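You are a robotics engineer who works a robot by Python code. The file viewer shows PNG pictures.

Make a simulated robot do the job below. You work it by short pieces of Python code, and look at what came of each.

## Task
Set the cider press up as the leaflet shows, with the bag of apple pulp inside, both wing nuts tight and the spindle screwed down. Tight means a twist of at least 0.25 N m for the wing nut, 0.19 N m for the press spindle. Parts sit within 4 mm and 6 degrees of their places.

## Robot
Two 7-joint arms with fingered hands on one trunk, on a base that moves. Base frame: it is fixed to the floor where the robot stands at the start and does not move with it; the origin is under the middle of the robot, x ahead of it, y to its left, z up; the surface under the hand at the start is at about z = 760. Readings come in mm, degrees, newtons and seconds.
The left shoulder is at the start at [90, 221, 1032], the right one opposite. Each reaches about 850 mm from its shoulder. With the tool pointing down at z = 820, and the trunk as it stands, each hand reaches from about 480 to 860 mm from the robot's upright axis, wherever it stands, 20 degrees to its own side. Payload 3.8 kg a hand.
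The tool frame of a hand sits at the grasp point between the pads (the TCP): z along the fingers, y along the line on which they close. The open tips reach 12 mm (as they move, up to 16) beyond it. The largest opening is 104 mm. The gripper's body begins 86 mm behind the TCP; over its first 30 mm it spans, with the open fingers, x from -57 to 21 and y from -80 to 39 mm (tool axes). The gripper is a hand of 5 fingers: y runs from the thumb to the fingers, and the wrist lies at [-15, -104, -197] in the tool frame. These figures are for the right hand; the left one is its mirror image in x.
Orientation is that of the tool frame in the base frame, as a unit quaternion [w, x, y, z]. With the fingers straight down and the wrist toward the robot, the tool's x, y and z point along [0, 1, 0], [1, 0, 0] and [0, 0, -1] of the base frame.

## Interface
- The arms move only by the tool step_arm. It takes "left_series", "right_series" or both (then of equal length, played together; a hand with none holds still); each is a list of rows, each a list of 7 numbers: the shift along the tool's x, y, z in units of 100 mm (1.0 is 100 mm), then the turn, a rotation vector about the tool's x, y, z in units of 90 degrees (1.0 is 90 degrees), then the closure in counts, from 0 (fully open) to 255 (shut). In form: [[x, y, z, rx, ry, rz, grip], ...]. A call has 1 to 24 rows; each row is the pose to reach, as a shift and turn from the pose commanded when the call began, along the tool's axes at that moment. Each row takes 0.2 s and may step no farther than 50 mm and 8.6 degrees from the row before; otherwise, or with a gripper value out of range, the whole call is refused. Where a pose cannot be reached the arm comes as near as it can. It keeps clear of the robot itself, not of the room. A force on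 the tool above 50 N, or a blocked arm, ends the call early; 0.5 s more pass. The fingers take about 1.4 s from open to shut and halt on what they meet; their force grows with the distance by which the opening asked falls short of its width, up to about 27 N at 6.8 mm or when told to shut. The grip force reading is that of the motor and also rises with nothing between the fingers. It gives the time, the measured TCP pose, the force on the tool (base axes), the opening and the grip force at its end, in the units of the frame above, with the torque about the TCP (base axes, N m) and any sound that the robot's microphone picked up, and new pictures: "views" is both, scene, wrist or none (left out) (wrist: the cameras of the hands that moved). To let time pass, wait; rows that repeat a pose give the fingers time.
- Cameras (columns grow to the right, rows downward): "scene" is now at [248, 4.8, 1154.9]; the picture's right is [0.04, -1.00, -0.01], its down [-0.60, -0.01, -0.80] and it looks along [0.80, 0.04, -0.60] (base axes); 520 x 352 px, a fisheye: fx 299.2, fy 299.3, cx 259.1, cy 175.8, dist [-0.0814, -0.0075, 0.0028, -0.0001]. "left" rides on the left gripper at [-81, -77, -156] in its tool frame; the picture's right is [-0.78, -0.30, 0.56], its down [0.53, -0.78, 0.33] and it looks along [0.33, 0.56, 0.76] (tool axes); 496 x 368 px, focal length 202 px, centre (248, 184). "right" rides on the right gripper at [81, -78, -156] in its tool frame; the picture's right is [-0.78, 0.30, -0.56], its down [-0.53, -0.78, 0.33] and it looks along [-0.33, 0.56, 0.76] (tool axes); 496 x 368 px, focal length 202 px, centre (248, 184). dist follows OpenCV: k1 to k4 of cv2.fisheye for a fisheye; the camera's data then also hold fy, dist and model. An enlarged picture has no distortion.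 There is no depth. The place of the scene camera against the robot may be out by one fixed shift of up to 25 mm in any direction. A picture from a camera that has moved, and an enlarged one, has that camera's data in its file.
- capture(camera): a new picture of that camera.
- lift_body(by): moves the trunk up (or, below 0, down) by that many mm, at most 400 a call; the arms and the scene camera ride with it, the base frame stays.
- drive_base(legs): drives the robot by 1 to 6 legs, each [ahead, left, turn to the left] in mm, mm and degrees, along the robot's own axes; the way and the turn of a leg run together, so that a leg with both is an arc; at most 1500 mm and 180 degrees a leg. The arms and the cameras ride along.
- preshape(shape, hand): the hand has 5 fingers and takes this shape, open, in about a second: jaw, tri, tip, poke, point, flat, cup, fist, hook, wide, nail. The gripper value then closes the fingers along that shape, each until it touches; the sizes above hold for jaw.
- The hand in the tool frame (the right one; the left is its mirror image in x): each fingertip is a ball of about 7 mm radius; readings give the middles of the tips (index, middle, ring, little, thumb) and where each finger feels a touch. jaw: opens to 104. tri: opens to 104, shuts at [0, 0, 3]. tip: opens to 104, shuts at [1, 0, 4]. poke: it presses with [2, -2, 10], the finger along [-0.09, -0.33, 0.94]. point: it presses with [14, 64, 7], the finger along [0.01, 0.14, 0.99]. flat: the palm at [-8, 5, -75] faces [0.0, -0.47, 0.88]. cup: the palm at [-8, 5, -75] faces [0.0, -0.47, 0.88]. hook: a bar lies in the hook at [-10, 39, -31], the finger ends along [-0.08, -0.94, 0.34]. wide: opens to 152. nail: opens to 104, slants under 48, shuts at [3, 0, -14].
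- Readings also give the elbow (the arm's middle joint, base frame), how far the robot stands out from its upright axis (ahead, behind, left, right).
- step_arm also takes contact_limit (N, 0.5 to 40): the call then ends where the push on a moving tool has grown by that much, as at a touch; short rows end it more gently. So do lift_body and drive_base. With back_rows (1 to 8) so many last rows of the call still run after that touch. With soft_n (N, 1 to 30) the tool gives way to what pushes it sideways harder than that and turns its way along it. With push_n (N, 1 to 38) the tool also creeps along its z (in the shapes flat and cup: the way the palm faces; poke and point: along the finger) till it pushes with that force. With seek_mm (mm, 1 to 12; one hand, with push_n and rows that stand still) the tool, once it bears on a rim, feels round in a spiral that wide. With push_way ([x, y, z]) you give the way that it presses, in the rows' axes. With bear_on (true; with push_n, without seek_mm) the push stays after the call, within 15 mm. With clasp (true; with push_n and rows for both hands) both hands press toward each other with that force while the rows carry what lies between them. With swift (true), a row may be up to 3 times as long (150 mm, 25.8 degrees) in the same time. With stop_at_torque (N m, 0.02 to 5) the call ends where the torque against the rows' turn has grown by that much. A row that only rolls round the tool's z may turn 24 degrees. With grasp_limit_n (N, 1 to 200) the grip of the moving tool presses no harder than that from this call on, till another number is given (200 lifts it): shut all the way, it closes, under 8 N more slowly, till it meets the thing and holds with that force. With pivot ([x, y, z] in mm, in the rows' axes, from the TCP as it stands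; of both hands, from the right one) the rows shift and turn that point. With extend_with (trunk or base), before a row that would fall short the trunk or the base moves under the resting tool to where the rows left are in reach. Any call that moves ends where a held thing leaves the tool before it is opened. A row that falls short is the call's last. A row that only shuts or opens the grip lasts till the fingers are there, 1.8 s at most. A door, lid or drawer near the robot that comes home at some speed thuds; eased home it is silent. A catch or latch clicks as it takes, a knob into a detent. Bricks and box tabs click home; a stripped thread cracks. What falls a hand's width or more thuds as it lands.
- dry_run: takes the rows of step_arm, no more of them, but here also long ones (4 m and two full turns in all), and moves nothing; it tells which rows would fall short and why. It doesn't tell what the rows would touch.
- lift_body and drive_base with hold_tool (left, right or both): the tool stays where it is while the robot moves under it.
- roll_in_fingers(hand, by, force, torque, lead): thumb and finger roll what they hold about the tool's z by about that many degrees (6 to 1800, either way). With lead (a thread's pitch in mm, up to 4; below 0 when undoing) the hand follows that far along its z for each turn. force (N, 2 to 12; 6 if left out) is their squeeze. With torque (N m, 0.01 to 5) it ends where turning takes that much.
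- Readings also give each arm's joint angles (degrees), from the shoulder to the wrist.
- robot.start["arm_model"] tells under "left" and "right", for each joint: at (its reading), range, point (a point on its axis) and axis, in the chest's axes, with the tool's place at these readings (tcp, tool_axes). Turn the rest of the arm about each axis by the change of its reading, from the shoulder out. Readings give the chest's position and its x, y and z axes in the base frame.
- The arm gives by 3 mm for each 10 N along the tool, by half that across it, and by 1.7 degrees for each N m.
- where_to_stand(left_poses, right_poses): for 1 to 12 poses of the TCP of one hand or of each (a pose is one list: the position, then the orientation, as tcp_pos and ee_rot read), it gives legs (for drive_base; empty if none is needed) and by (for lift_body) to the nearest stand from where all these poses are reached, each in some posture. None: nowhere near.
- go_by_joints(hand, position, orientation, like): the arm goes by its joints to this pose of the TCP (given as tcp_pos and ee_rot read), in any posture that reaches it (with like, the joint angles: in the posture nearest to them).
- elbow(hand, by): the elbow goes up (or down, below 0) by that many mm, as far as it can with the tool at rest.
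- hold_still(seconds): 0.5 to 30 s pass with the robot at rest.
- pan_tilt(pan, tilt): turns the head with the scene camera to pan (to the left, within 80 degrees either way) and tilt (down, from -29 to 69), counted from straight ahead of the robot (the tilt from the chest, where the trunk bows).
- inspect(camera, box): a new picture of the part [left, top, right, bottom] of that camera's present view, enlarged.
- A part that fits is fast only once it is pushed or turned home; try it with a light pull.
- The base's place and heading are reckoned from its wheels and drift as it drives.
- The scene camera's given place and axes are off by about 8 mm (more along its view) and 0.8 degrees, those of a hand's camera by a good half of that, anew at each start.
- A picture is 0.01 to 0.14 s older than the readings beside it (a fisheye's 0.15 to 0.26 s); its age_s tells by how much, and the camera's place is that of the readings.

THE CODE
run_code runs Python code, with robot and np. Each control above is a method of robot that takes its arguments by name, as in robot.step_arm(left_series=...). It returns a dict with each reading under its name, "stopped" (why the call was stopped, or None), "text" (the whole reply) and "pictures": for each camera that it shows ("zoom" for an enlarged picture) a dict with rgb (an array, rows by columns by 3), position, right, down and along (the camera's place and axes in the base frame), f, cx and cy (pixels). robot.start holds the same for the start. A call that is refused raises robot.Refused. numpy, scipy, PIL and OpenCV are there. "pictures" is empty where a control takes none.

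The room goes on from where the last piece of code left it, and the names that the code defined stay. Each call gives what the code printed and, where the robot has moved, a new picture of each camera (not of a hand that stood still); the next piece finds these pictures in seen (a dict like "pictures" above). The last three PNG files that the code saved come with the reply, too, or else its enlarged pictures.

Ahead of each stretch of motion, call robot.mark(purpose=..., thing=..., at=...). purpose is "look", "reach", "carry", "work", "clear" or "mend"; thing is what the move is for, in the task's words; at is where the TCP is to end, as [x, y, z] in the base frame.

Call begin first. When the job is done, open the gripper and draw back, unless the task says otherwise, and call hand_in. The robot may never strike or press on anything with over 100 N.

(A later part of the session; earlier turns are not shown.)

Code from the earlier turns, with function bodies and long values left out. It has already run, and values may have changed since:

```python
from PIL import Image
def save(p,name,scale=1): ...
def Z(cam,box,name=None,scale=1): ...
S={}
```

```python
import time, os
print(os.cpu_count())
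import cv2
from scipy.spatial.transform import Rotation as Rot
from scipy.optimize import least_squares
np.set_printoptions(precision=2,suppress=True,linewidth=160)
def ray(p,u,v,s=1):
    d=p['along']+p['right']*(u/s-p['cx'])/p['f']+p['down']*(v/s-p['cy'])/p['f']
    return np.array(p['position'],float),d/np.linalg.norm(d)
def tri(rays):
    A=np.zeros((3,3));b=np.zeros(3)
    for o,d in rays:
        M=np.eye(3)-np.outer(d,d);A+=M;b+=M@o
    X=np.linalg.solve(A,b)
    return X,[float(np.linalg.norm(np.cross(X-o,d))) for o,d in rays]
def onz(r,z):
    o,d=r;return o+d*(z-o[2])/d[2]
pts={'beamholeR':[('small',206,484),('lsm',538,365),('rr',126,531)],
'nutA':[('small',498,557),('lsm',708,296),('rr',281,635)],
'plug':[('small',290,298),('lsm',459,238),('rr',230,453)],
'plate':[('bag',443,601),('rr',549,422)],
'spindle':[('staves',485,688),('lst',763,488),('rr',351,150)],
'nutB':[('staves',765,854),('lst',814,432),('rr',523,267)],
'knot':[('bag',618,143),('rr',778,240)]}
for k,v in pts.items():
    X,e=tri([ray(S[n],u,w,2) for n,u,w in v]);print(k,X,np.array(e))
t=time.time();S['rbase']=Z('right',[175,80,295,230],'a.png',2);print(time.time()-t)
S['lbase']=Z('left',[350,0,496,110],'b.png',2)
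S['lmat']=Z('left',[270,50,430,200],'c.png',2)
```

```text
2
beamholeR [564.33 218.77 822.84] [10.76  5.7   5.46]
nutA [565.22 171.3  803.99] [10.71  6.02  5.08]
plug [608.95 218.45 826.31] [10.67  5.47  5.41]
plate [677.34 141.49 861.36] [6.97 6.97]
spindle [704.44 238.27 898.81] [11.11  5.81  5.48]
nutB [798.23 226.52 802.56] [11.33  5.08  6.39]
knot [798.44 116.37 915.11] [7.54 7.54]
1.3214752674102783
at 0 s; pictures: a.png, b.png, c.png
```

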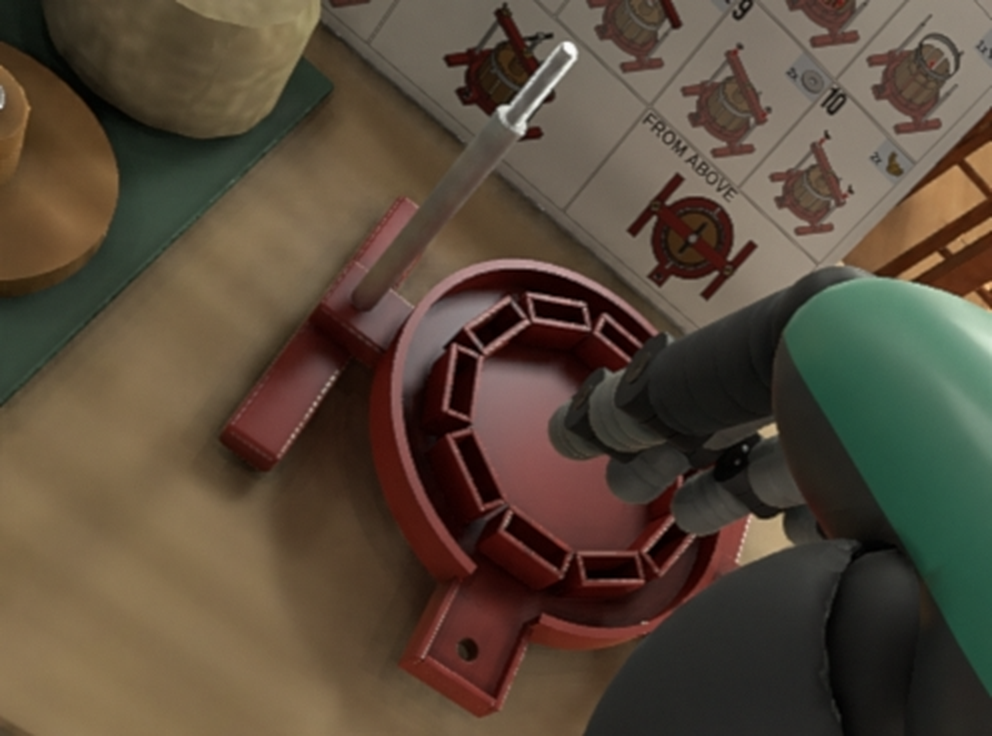

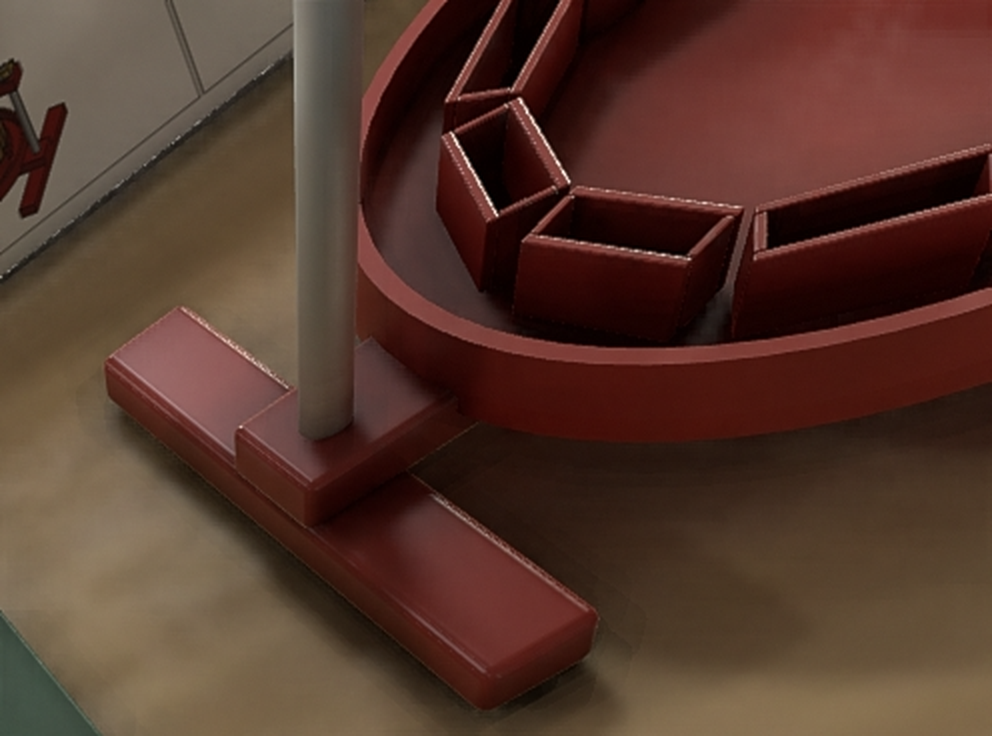

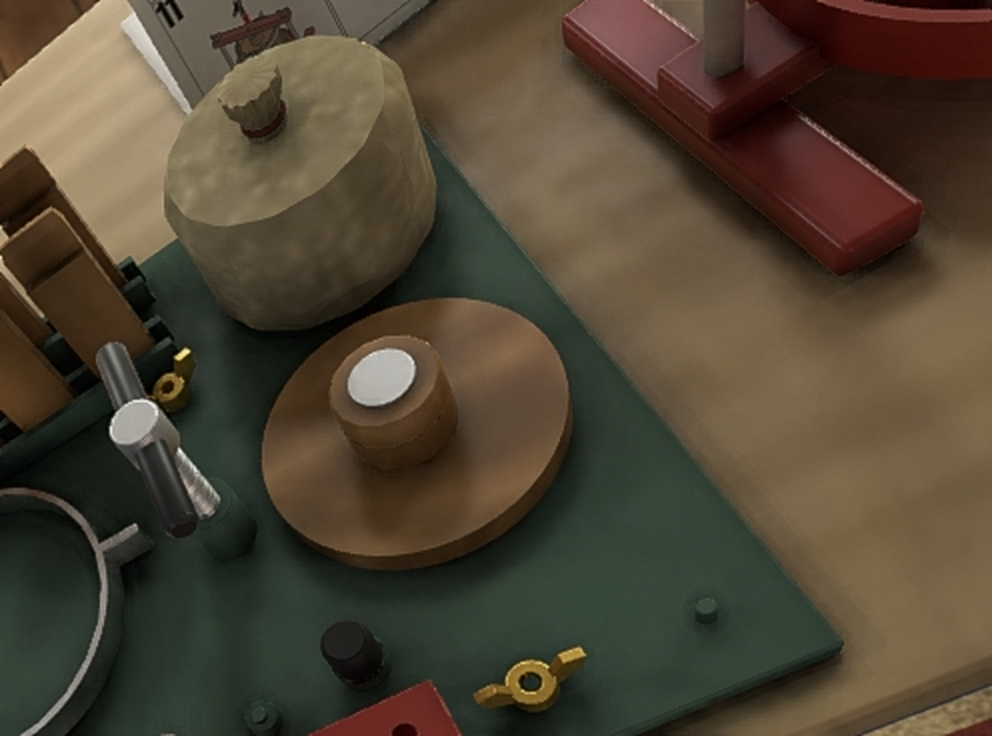

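```python
for k,c in dict(staves='scene',base='scene',lst='left',small='scene',hoop='scene',lsm='left',wash='scene',rr='right',bag='scene',rbase='right',lbase='left',lmat='left').items(): S[k]['cam']=c
def Z(cam,box,name=None,scale=1):
    r=robot.inspect(camera=cam,box=[int(round(b)) for b in box]); p=r['pictures']['zoom']; p['cam']=cam
    if name: save(p,name,scale)
    return p
CE={c:np.zeros(6) for c in('scene','left','right')}   # shift (cam axes, mm), rot (cam axes, rad)
def campose(p,ce=None):
    e=(CE[p['cam']] if ce is None else ce)
    R=np.stack([p['right'],p['down'],p['along']],1)
    U,_,Vt=np.linalg.svd(R);R=U@Vt
    return np.array(p['position'],float)+R@e[:3], R@Rot.from_rotvec(e[3:]).as_matrix()
def proj(p,X,ce=None):
    o,R=campose(p,ce); Y=(np.atleast_2d(X)-o)@R
    if p.get('model')=='fisheye':
        r=np.hypot(Y[:,0],Y[:,1]);th=np.arctan2(r,Y[:,2]);k=p['dist']
        td=th*(1+k[0]*th**2+k[1]*th**4+k[2]*th**6+k[3]*th**8)
        uv=np.stack([p['f']*td*Y[:,0]/r+p['cx'],p['fy']*td*Y[:,1]/r+p['cy']],1)
    else:
        uv=np.stack([p['f']*Y[:,0]/Y[:,2]+p['cx'],p['f']*Y[:,1]/Y[:,2]+p['cy']],1)
    return uv if np.ndim(X)>1 else uv[0]
def ray(p,u,v,s=1):
    o,R=campose(p); d=R@np.array([(u/s-p['cx'])/p['f'],(v/s-p['cy'])/p['f'],1.])
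    return o,d/np.linalg.norm(d)
S['rb2']=Z('right',[205,120,285,228],'a.png',2)
S['rb3']=Z('right',[215,125,298,187],'b.png',2)
S['sb2']=Z('scene',[300,125,405,220],'c.png',2)
```

```text
at 0 s; pictures: a.png, b.png, c.png
```

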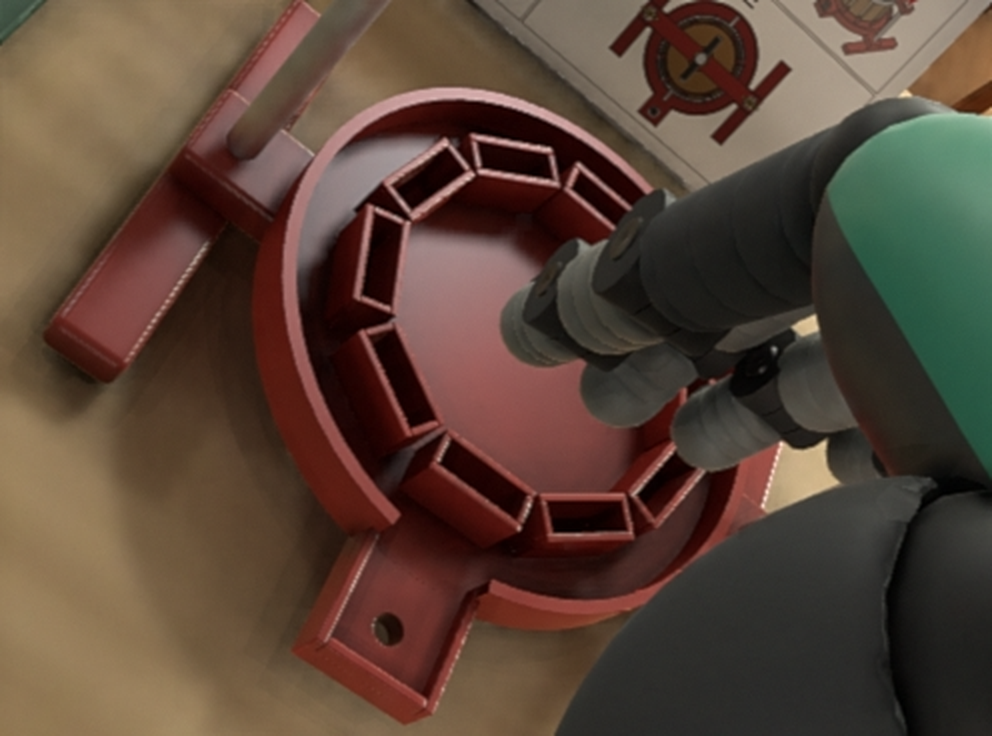

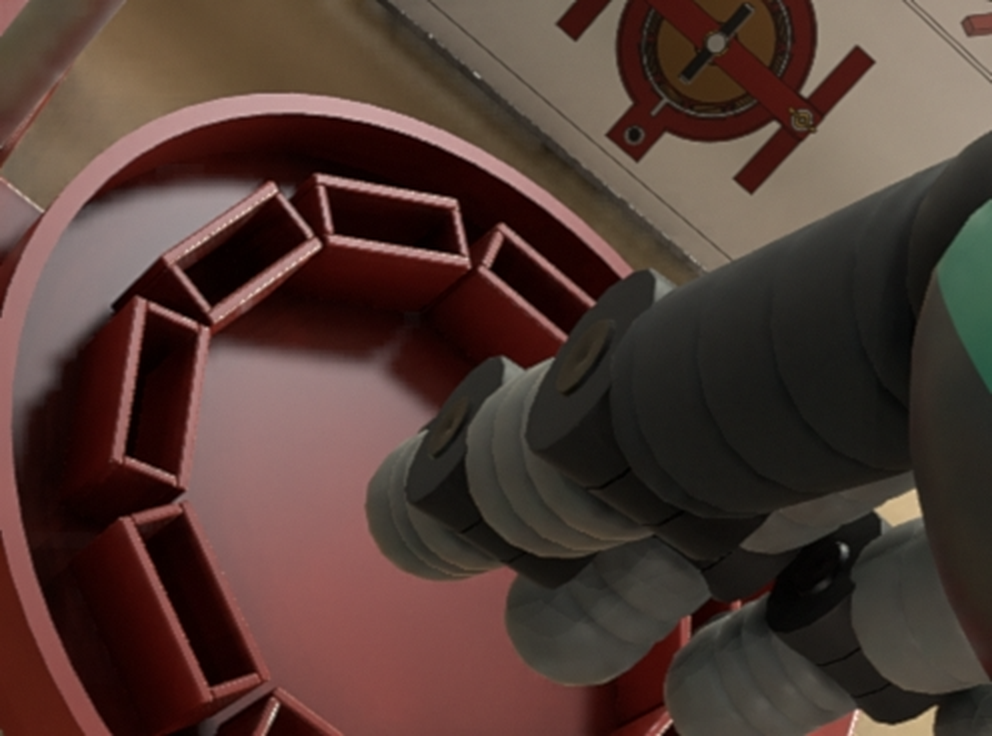

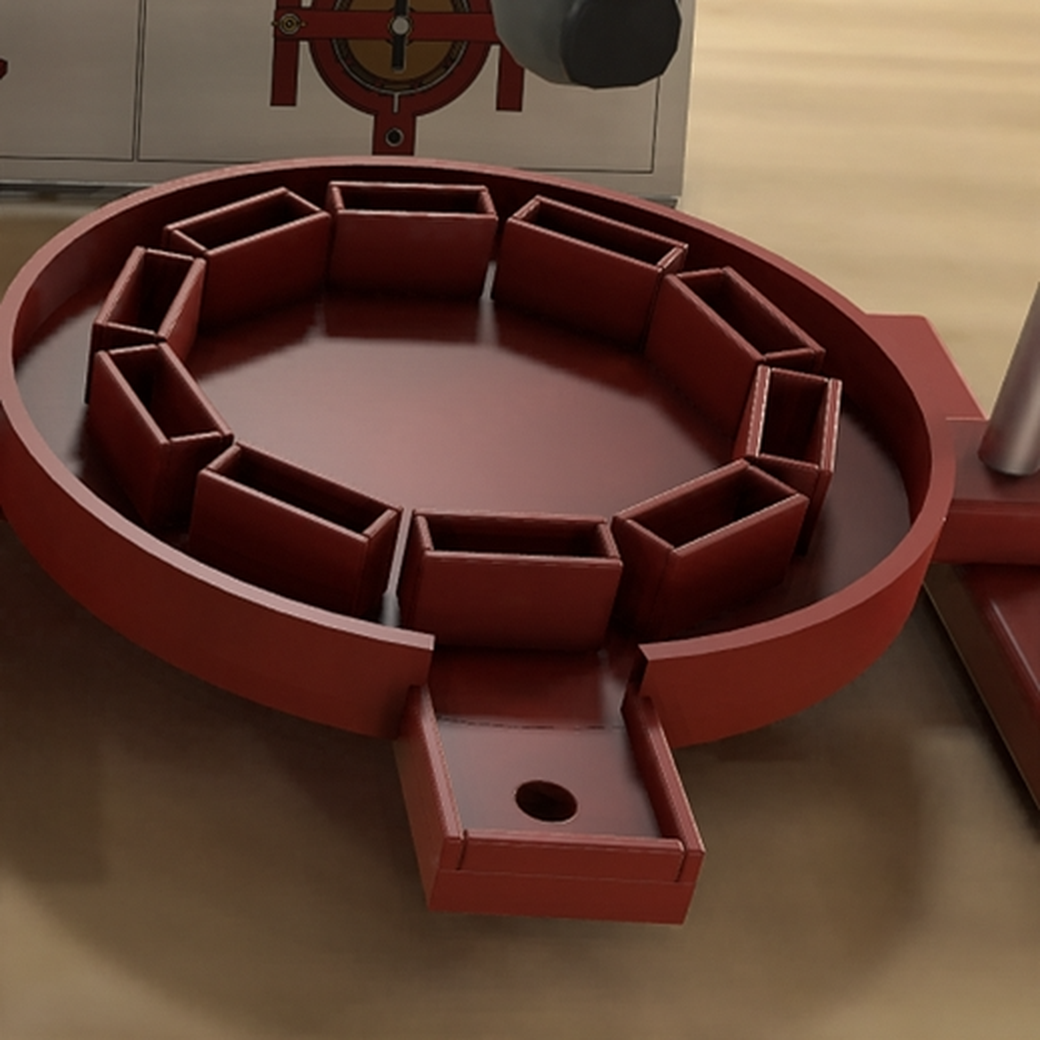

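```python
OBS={k:[(S[n],u,w,2) for n,u,w in v] for k,v in pts.items()}
def add(k,*obs):
    OBS.setdefault(k,[]).extend([(S[n] if isinstance(n,str) else n,u,v,2) for n,u,v in obs])
add('plate',('lmat',382,377)); add('knot',('lmat',249,82))
add('spouthole',('sb2',546,801),('rb2',388,629))
add('postLtop',('base',117,96),('rbase',569,49))
add('postLsh',('base',111,218),('rbase',512,121))
add('pegN',('small',838,601),('lsm',944,194))
add('pegW',('small',73,373),('lsm',343,336),('rr',104,404))
add('washA',('hoop',441,826),('lsm',214,399))
add('beamnut',('hoop',188,857),('lsm',143,534))
add('beamc1',('small',335,430),('lsm',573,293),('rr',218,540))
add('beamc2',('small',259,560),('lsm',624,389),('rr',138,593))
add('matFR',('bag',920,396),('rbase',332,84))
add('matNR',('small',968,769),('lmat',842,642))
add('blkLn',('base',50,600),('lbase',312,485),('rb2',183,148))
# socket corners: (slot, radial 0 in /1 out, side +1 ccw/-1 cw)
SL=[]
def sl(n,k,o_cw,o_ccw,i_cw,i_ccw):
    for (r,s),uv in zip([(1,-1),(1,1),(0,-1),(0,1)],[o_cw,o_ccw,i_cw,i_ccw]):
        if uv is not None: SL.append((S[n] if isinstance(n,str) else n,k,r,s,uv[0],uv[1],2))
sl('sb2',0,(487,185),(329,182),(497,219),(331,213))
sl('sb2',1,(285,188),(165,227),(330,215),(203,257))
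sl('sb2',2,(137,248),(93,325),(205,262),(167,339))
sl('sb2',3,(96,352),(163,449),(168,343),(234,436))
sl('sb2',4,(200,473),(368,541),(240,443),(403,510))
sl('sb2',5,(422,555),(622,561),(414,510),(606,517))
sl('sb2',6,(674,553),(808,498),(613,516),(743,459))
sl('sb2',7,(833,472),(841,379),(746,457),(759,365))
sl('sb2',8,(825,352),(728,267),(759,365),(668,274))
sl('sb2',9,(689,245),(539,196),(661,270),(508,219))
sl('rb2',1,(553,147),(470,133),(560,187),(474,171))
sl('rb2',2,(447,138),(384,184),(473,175),(411,220))
sl('rb2',3,(366,203),(359,301),(410,224),(392,318))
sl('rb2',4,(365,333),(411,437),(393,321),(442,425))
sl('rb2',5,(434,462),(520,532),(447,431),(534,497))
sl('rb2',6,(546,541),(635,539),(540,494),(626,492))
sl('lbase',2,(441,137),(492,222),(519,98),(570,187))
sl('lbase',3,(523,238),(692,262),(571,187),(743,208))
def slotpt(B,k,r,s):
    a=B[3]+np.radians(36*k);rad=B[5] if r else B[4]
    return np.array([B[0]+rad*np.cos(a)-s*B[6]*np.sin(a),B[1]+rad*np.sin(a)+s*B[6]*np.cos(a),B[2]])
BASE=np.array([700,-110,820,0,55,70,18.])
LM={}
EXTRA=[]  # functions (LM,BASE)->residuals
def BA(verbose=True,sig=0.4):
    global BASE
    names=[k for k in OBS if len(OBS[k])>1]
    for k in names:
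        if k not in LM: LM[k]=tri([ray(p,u,v,s) for p,u,v,s in OBS[k]])[0]
    x0=np.concatenate([CE['scene'],CE['left'],CE['right'],BASE]+[LM[k] for k in names])
    def un(x):
        return dict(scene=x[:6],left=x[6:12],right=x[12:18]),x[18:25],{k:x[25+3*i:28+3*i] for i,k in enumerate(names)}
    def rp(p,X,u,v,s,ce):
        d=np.linalg.norm(X-p['position'])
        return (proj(p,X,ce[p['cam']])-np.array([u,v])/s)*d/p['f']/sig
    def f(x):
        ce,B,L=un(x);r=[]
        r+=list(ce['scene'][:3]/14)+list(ce['scene'][3:]/np.radians(.6))
        for c in('left','right'): r+=list(ce[c][:3]/3.5)+list(ce[c][3:]/np.radians(.35))
        for k in names:
            for p,u,v,s in OBS[k]: r+=list(rp(p,L[k],u,v,s,ce))
        for p,k,rr,ss,u,v,s in SL: r+=list(rp(p,slotpt(B,k,rr,ss),u,v,s,ce))
        for g in EXTRA: r+=list(g(L,B,ce))
        return np.array(r)
    sc=np.ones(len(x0));sc[[3,4,5,9,10,11,15,16,17,21]]=.002
    o=least_squares(f,x0,x_scale=sc,loss='soft_l1',f_scale=2.5)
    ce,B,L=un(o.x);CE.update(ce);BASE=B;LM.update(L)
    cov=np.linalg.inv(o.jac.T@o.jac);sd=np.sqrt(np.diag(cov))
    if verbose:
        for c in CE: print(c,CE[c][:3],np.degrees(CE[c][3:]))
        print('BASE',B[:3],np.degrees(B[3]),B[4:],'sd',sd[18:21],'rms',np.sqrt(np.mean(o.fun**2)))
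        for i,k in enumerate(names): print(k,L[k],sd[25+3*i:28+3*i],np.array([np.linalg.norm(rp(p,L[k],u,v,s,ce))*sig for p,u,v,s in OBS[k]]))
EXTRA.append(lambda L,B,ce:[(L['beamc1'][2]-L['beamc2'][2])/.3,(L['beamc1'][2]-L['beamholeR'][2])/.3,(L['matFR'][2]-L['matNR'][2])/.5,*((L['postLtop']-L['postLsh'])[:2]/.3)])
BA()
```

```text
scene [-35.59 -29.36  26.13] [ 0.28 -0.54 -0.07]
left [ 29.96  -5.47 -14.09] [ 0.03  0.32 -0.11]
right [-31.12  -4.95  -6.91] [0.01 0.16 0.13]
BASE [622.72 -65.56 953.41] -2.7277605569473518 [43.29 54.36 13.47] sd [20.6  15.23 18.02] rms 1.211217430917214
beamholeR [506.29 185.57 936.56] [11.05  8.7  19.4 ] [0.31 0.28 0.31]
nutA [506.63 152.62 924.54] [11.07  6.7  20.39] [0.27 0.27 0.19]
plug [536.61 185.14 939.77] [13.49  8.68 19.13] [0.41 0.34 0.46]
plate [593.28 138.36 953.64] [18.15  6.04 18.  ] [0.28 0.48 0.3 ]
spindle [601.51 198.53 989.9 ] [18.85  9.62 15.09] [0.42 0.3  0.26]
nutB [663.76 189.99 926.01] [24.05  9.05 20.29] [0.28 0.29 0.1 ]
knot [680.89 120.9  991.78] [25.45  5.52 14.93] [0.25 0.18 0.03]
spouthole [536.23 -61.24 937.86] [13.49 14.89 19.32] [0.12 0.14]
postLtop [ 627.57   21.04 1060.12] [21.02  8.74  9.67] [0.08 0.21]
postLsh [ 627.55   20.94 1033.05] [21.02  8.75 11.71] [0.07 0.21]
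pegN [502.92 110.72 922.49] [10.77  5.29 20.55] [0.13 0.11]
pegW [537.24 217.66 925.41] [13.55 11.   20.32] [0.41 0.58 0.19]
washA [540.76 250.2  924.54] [13.86 13.49 20.41] [0.11 0.16]
beamnut [514.35 272.21 941.43] [11.72 15.23 19.03] [0.08 0.12]
beamc1 [515.87 172.84 936.45] [11.81  7.87 19.4 ] [0.2  0.27 0.15]
beamc2 [494.59 174.29 936.28] [10.11  7.96 19.42] [0.52 0.62 0.74]
matFR [723.86  71.66 917.08] [29.06  6.01 20.99] [0.52 0.41]
matNR [482.74  93.35 916.85] [ 9.18  5.32 20.99] [0.95 0.74]
blkLn [614.92  32.21 938.03] [19.95  8.02 19.27] [0.49 0.33 0.19]
at 0 s; pictures: none, as the robot has not moved
```

```python
def BA(verbose=True,sig=0.0008,show=None):
    global BASE
    names=[k for k in OBS if len(OBS[k])>1]
    for k in names:
        if k not in LM: LM[k]=tri([ray(p,u,v,s) for p,u,v,s in OBS[k]])[0]
    x0=np.concatenate([CE['scene'],CE['left'],CE['right'],BASE]+[LM[k] for k in names])
    def un(x):
        return dict(scene=x[:6],left=x[6:12],right=x[12:18]),x[18:25],{k:x[25+3*i:28+3*i] for i,k in enumerate(names)}
    def rp(p,X,u,v,s,ce,cache):
        if id(p) not in cache: cache[id(p)]=campose(p,ce[p['cam']])
        o,R=cache[id(p)];Y=(X-o)@R
        a=np.array([(u/s-p['cx'])/p['f'],(v/s-p['cy'])/p['f']])
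        r=(Y[:2]/Y[2]-a)/np.sqrt(1+a@a)/(sig*p.get('w',1))
        return r/(1+(r@r)/9)**.25
    def f(x):
        ce,B,L=un(x);r=[];cache={}
        r+=list(ce['scene'][:3]/14)+list(ce['scene'][3:]/np.radians(.6))
        for c in('left','right'): r+=list(ce[c][:3]/3.)+list(ce[c][3:]/np.radians(.33))
        for k in names:
            for p,u,v,s in OBS[k]: r+=list(rp(p,L[k],u,v,s,ce,cache))
        for p,k,rr,ss,u,v,s in SL: r+=list(rp(p,slotpt(B,k,rr,ss),u,v,s,ce,cache))
        for g in EXTRA: r+=list(g(L,B,ce))
        return np.array(r)
    sc=np.ones(len(x0));sc[[3,4,5,9,10,11,15,16,17,21]]=.002
    o=least_squares(f,x0,x_scale=sc)
    ce,B,L=un(o.x);CE.update(ce);BASE=B;LM.update(L)
    cov=np.linalg.inv(o.jac.T@o.jac);sd=np.sqrt(np.diag(cov))
    if verbose:
        for c in CE: print(c,CE[c][:3],np.degrees(CE[c][3:]))
        print('BASE',B[:3],np.degrees(B[3]),B[4:],'sd',sd[18:21],'rms',np.sqrt(np.mean(o.fun**2)))
        for i,k in enumerate(names):
            if show is None or k in show: print(k,L[k],sd[25+3*i:28+3*i],np.array([np.linalg.norm(rp(p,L[k],u,v,s,ce,{})) for p,u,v,s in OBS[k]]))
for c in CE: CE[c]=np.zeros(6)
LM.clear();BASE=np.array([700,-110,820,0,55,70,18.])
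BA()
```

```text
scene [-7.19  8.78 -6.05] [ 0.28 -0.51 -0.03]
left [-0.87 -0.99 -1.77] [-0.11  0.22 -0.08]
right [-1.09  0.26  1.72] [-0.02  0.18  0.13]
BASE [ 735.75 -147.04  841.98] -2.7731181250298773 [63.92 80.28 19.87] sd [7.69 6.19 8.51] rms 0.9485426473312625
beamholeR [563.64 223.23 817.91] [4.09 3.5  8.93] [0.43 0.91 1.01]
nutA [564.1  174.85 800.14] [4.1  2.8  9.32] [0.69 0.68 0.55]
plug [608.1  222.52 822.78] [4.95 3.52 8.86] [1.22 0.76 1.38]
plate [691.75 153.75 843.02] [6.66 2.69 8.42] [0.9  1.46 0.67]
spindle [704.24 242.67 896.15] [6.93 3.93 7.29] [1.16 0.57 0.75]
nutB [796.33 230.11 801.76] [9.13 3.92 9.47] [0.5  0.64 0.52]
knot [821.27 128.13 898.97] [9.47 2.72 7.25] [0.85 0.6  0.2 ]
spouthole [ 608.1  -140.56  819.01] [5.08 5.99 9.04] [0.37 0.35]
postLtop [742.93 -19.11 999.61] [7.87 3.72 5.2 ] [0.49 0.97]
postLsh [742.89 -19.28 959.58] [7.86 3.73 6.04] [0.31 0.66]
pegN [558.57 113.05 797.18] [4.01 2.34 9.4 ] [0.02 0.02]
pegW [609.24 270.48 801.58] [5.04 4.42 9.38] [1.4  1.48 0.45]
washA [614.54 318.74 800.05] [5.2  5.39 9.44] [0.21 0.18]
beamnut [575.45 351.26 824.98] [4.42 6.02 8.89] [0.7  0.61]
beamc1 [577.58 204.5  817.82] [4.34 3.21 8.93] [0.81 0.73 0.71]
beamc2 [546.35 207.03 817.66] [3.76 3.22 8.93] [0.93 1.1  2.63]
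matFR [884.67  55.52 788.62] [10.96  3.09  9.61] [1.37 0.9 ]
matNR [528.99  87.27 788.48] [3.52 2.37 9.6 ] [2.06 1.92]
blkLn [724.12  -2.62 819.47] [7.42 3.49 8.99] [1.31 0.97 0.58]
at 0 s; pictures: none, as the robot has not moved
```

```python
def q2R(q): return Rot.from_quat([q[1],q[2],q[3],q[0]]).as_matrix()
def R2q(R):
    q=Rot.from_matrix(R).as_quat();return [float(q[3]),float(q[0]),float(q[1]),float(q[2])]
ST=dict(robot.start)
def tips(h,st=None):
    st=st or ST
    return np.array(st[h+'_tcp_pos'])+np.array(st[h+'_fingertips'])@q2R(st[h+'_ee_rot']).T
def big(p,s=2): return cv2.resize(p['rgb'].astype('uint8'),None,fx=s,fy=s,interpolation=cv2.INTER_CUBIC)
def poly(im,p,X,s=2,col=(0,255,255),closed=True):
    uv=proj(p,np.array(X))*s-0.5
    cv2.polylines(im,[np.round(uv*16).astype(np.int32)],closed,col,1,cv2.LINE_AA,4)
def ball(im,p,X,r,s=2,col=(0,255,255)):
    o,_=campose(p);d=X-o;d/=np.linalg.norm(d);a=np.cross(d,[0,0,1.]);a/=np.linalg.norm(a);b=np.cross(d,a)
    t=np.linspace(0,2*np.pi,40)[:,None];poly(im,p,X+r*(a*np.cos(t)+b*np.sin(t)),s,col)
def wr(im,n): Image.fromarray(im).save(n)
def sheet(ims,n,cols=2):
    h=max(i.shape[0] for i in ims);w=max(i.shape[1] for i in ims);rows=(len(ims)+cols-1)//cols
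    o=np.zeros((rows*h,cols*w,3),'uint8')
    for k,i in enumerate(ims): o[(k//cols)*h:(k//cols)*h+i.shape[0],(k%cols)*w:(k%cols)*w+i.shape[1]]=i
    wr(o,n)
S['sR']=Z('scene',[315,40,400,130]);S['sL']=Z('scene',[0,50,95,145])
S['rF']=Z('right',[225,140,325,215]);S['rT']=Z('right',[180,250,263,312])
S['lF']=Z('left',[170,140,270,215]);S['lT']=Z('left',[230,250,313,312])
ims=[]
for n,h in [('sR','right'),('sL','left'),('rF','right'),('rT','right'),('lF','left'),('lT','left')]:
    im=big(S[n])
    for X in tips(h): ball(im,S[n],X,7)
    ims.append(im)
wr(ims[0],'a.png');wr(ims[1],'b.png');sheet(ims[2:],'c.png')
```

```text
at 0 s; pictures: a.png, b.png, c.png
```

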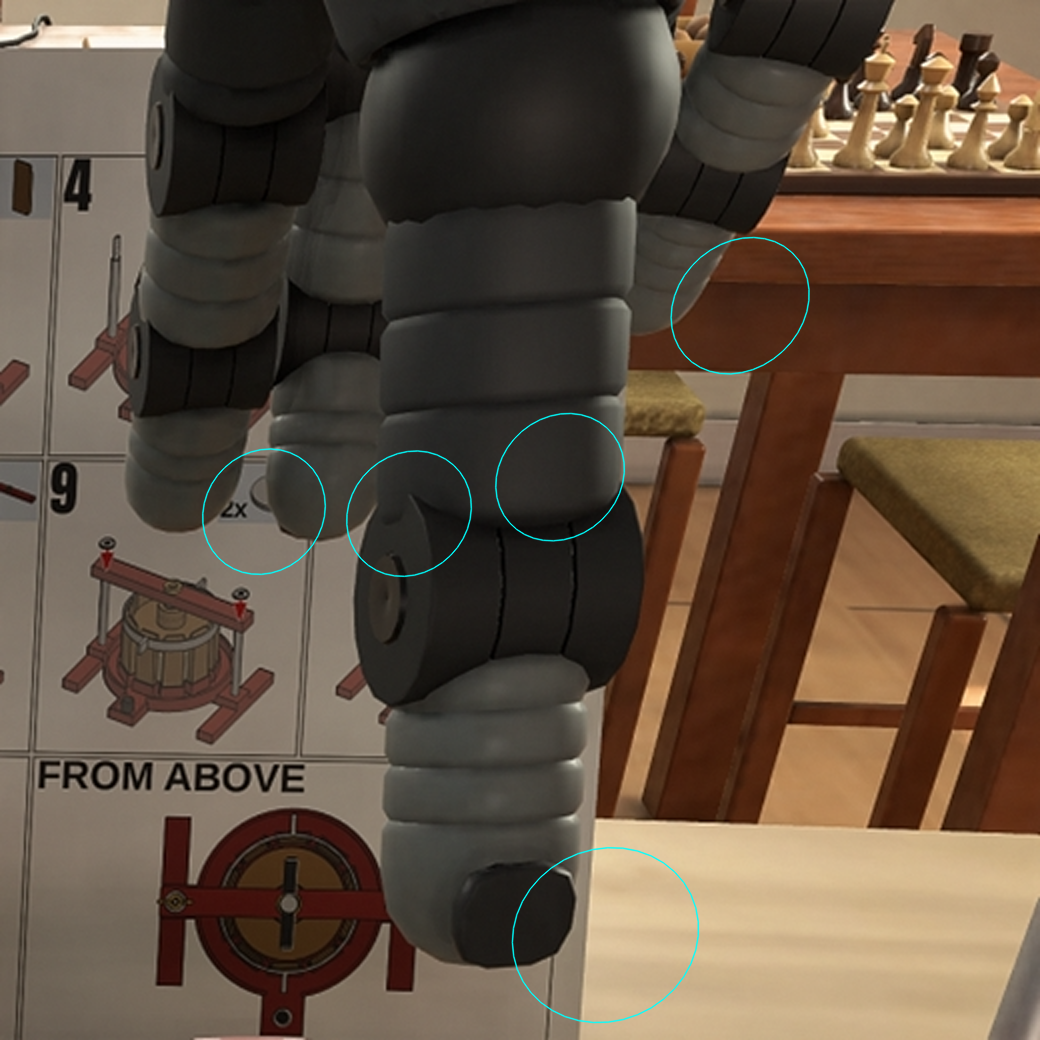

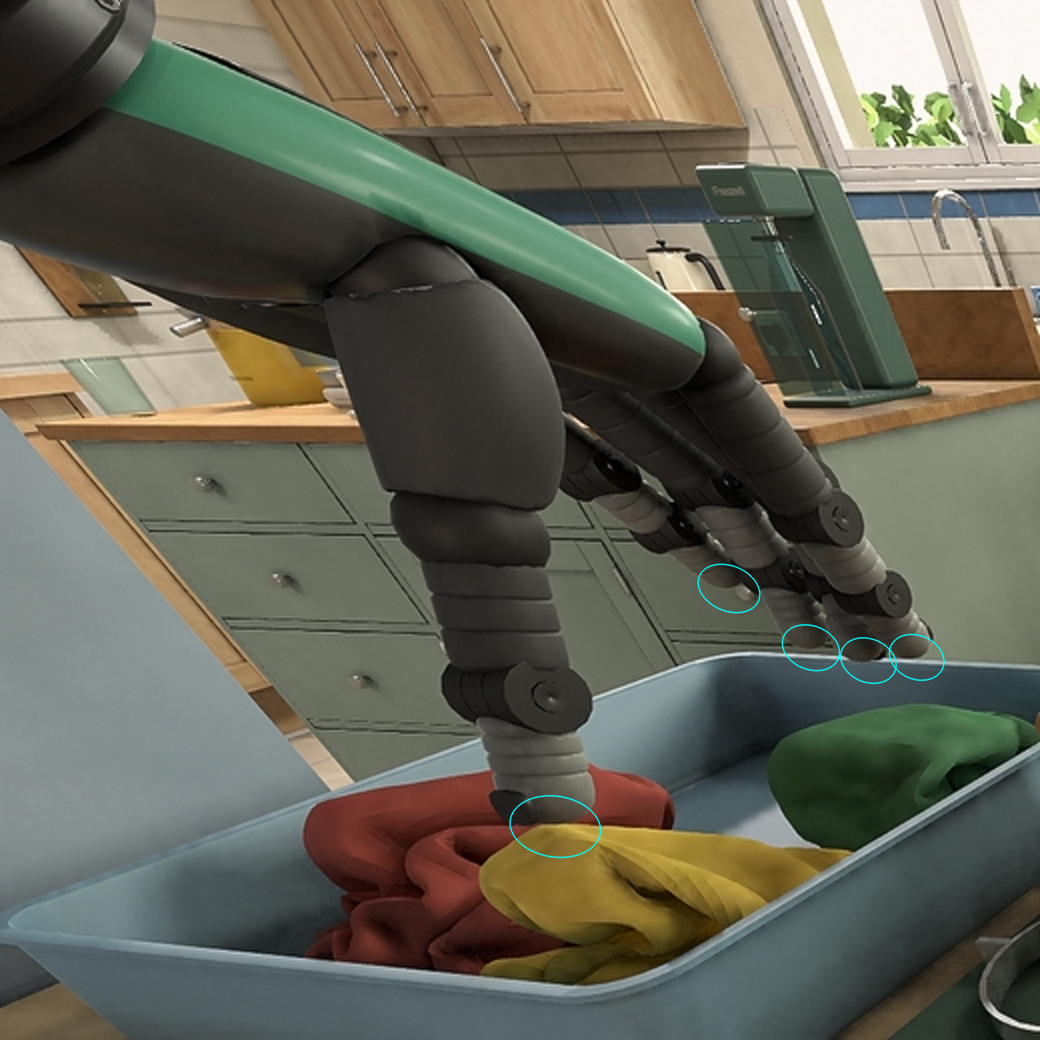

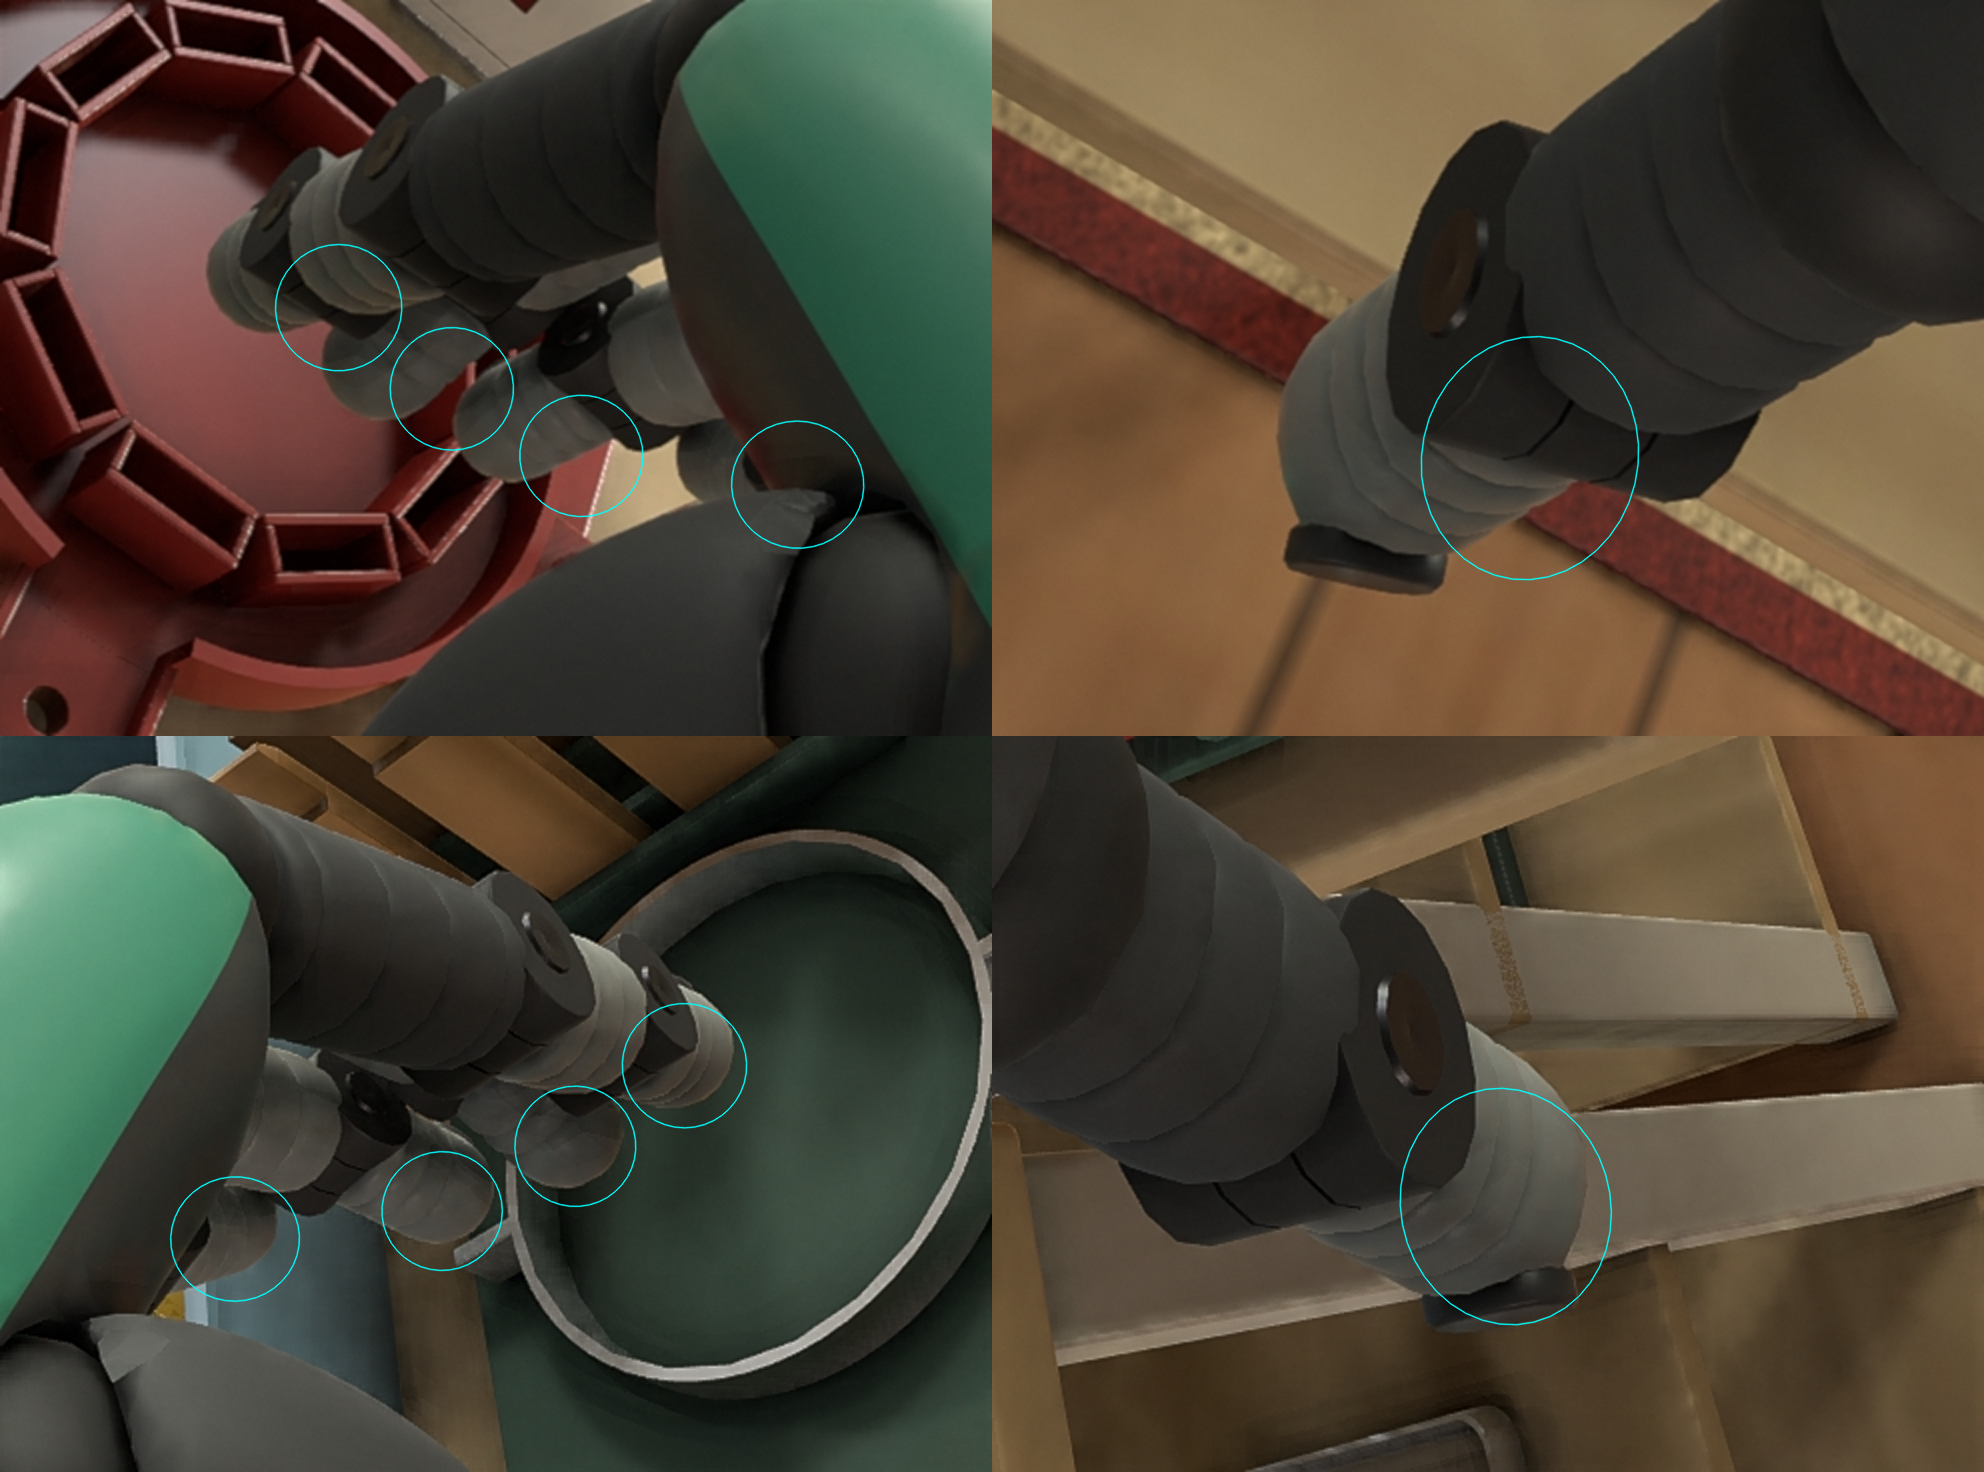

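```python
KN=[]  # known points: (pic, X, u, v, sigma mm)
tR,tL=tips('right'),tips('left')
for n,T,l in [('sR',tR,{0:(181,478),1:(325,485),4:(483,885)}),('sL',tL,{4:(545,800),0:(908,637),1:(860,641),2:(803,627)}),
 ('rF',tR,{0:(262,277),1:(377,365),2:(508,428)}),('rT',tR,{4:(388,440)}),('lF',tL,{0:(680,317),1:(568,398),2:(440,454)}),('lT',tL,{4:(493,449)})]:
    for i,(u,v) in l.items(): KN.append((S[n],T[i],u,v,0.9))
def knres(L,B,ce):
    r=[]
    for p,X,u,v,sg in KN:
        a=np.array([(u/2-p['cx'])/p['f'],(v/2-p['cy'])/p['f']]);o,R=campose(p,ce[p['cam']]);Y=(X-o)@R
        r+=list((Y[:2]/Y[2]-a)*Y[2]/np.sqrt(1+a@a)**.5/sg)
    return r
EXTRA.append(knres)
BA();print(np.array(knres(LM,BASE,CE)))
```

```text
scene [  2.74  14.99 -11.36] [ 0.25 -0.68 -0.35]
left [-0.07  0.26 -1.58] [-0.13  0.12 -0.51]
right [7.28 3.66 4.44] [ 0.1   0.12 -0.27]
BASE [ 753.4  -162.88  825.16] -2.3673388524850147 [67.06 84.22 20.86] sd [1.84 1.12 1.58] rms 0.948684396171076
beamholeR [570.13 224.14 799.41] [1.06 0.71 1.34] [0.44 0.89 1.03]
nutA [571.04 173.45 780.78] [1.11 0.63 1.54] [0.69 0.68 0.57]
plug [616.74 223.7  804.46] [1.25 0.74 1.49] [1.21 0.76 1.56]
plate [705.04 152.29 825.65] [1.59 0.61 1.47] [0.86 1.59 0.73]
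spindle [717.45 245.7  881.15] [1.59 0.81 1.25] [1.18 0.87 0.62]
nutB [814.29 232.94 782.16] [2.5  1.04 1.97] [0.44 1.   0.78]
knot [841.13 126.41 884.35] [2.26 0.73 1.37] [0.87 0.72 0.39]
spouthole [ 619.54 -157.04  801.06] [1.54 1.06 1.94] [0.14 0.13]
postLtop [760.44 -28.27 990.1 ] [2.03 0.64 1.07] [0.36 1.  ]
postLsh [760.4  -28.48 948.06] [2.03 0.65 1.25] [0.32 0.85]
pegN [565.71 108.7  777.74] [1.15 0.55 1.62] [0.03 0.03]
pegW [617.55 273.85 782.27] [1.35 0.96 1.67] [1.47 1.53 0.56]
washA [622.83 324.4  780.44] [1.5  1.16 1.81] [0.25 0.21]
beamnut [581.49 358.09 806.68] [1.27 1.21 1.63] [0.68 0.59]
beamc1 [584.89 204.62 799.32] [1.1  0.65 1.33] [0.8  0.81 0.85]
beamc2 [552.14 207.06 799.16] [1.   0.68 1.34] [0.96 1.1  2.59]
matFR [907.89  50.43 768.75] [2.92 0.98 1.82] [1.51 0.98]
matNR [534.94  81.48 768.61] [1.12 0.58 1.75] [2.06 1.92]
blkLn [740.19 -11.53 801.27] [1.9  0.7  1.76] [1.37 1.06 0.53]
[ 0.24  0.06  0.07 -0.51 -1.05 -0.66  0.58 -0.51 -0.59  0.81 -0.33  0.5  -0.1   0.83  0.58  0.31  0.72 -0.21  0.76  0.55  0.53 -0.81  0.19  0.01  0.52 -0.1
 -0.19  0.92  0.23  0.21]
at 0 s; pictures: none, as the robot has not moved
```

```python
S['rs']=Z('right',[78,0,148,52],'a.png',2)
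S['ls']=Z('left',[222,74,292,126],'b.png',2)
S['ss']=Z('scene',[150,90,205,150],'c.png',2)
```

```text
at 0 s; pictures: a.png, b.png, c.png
```

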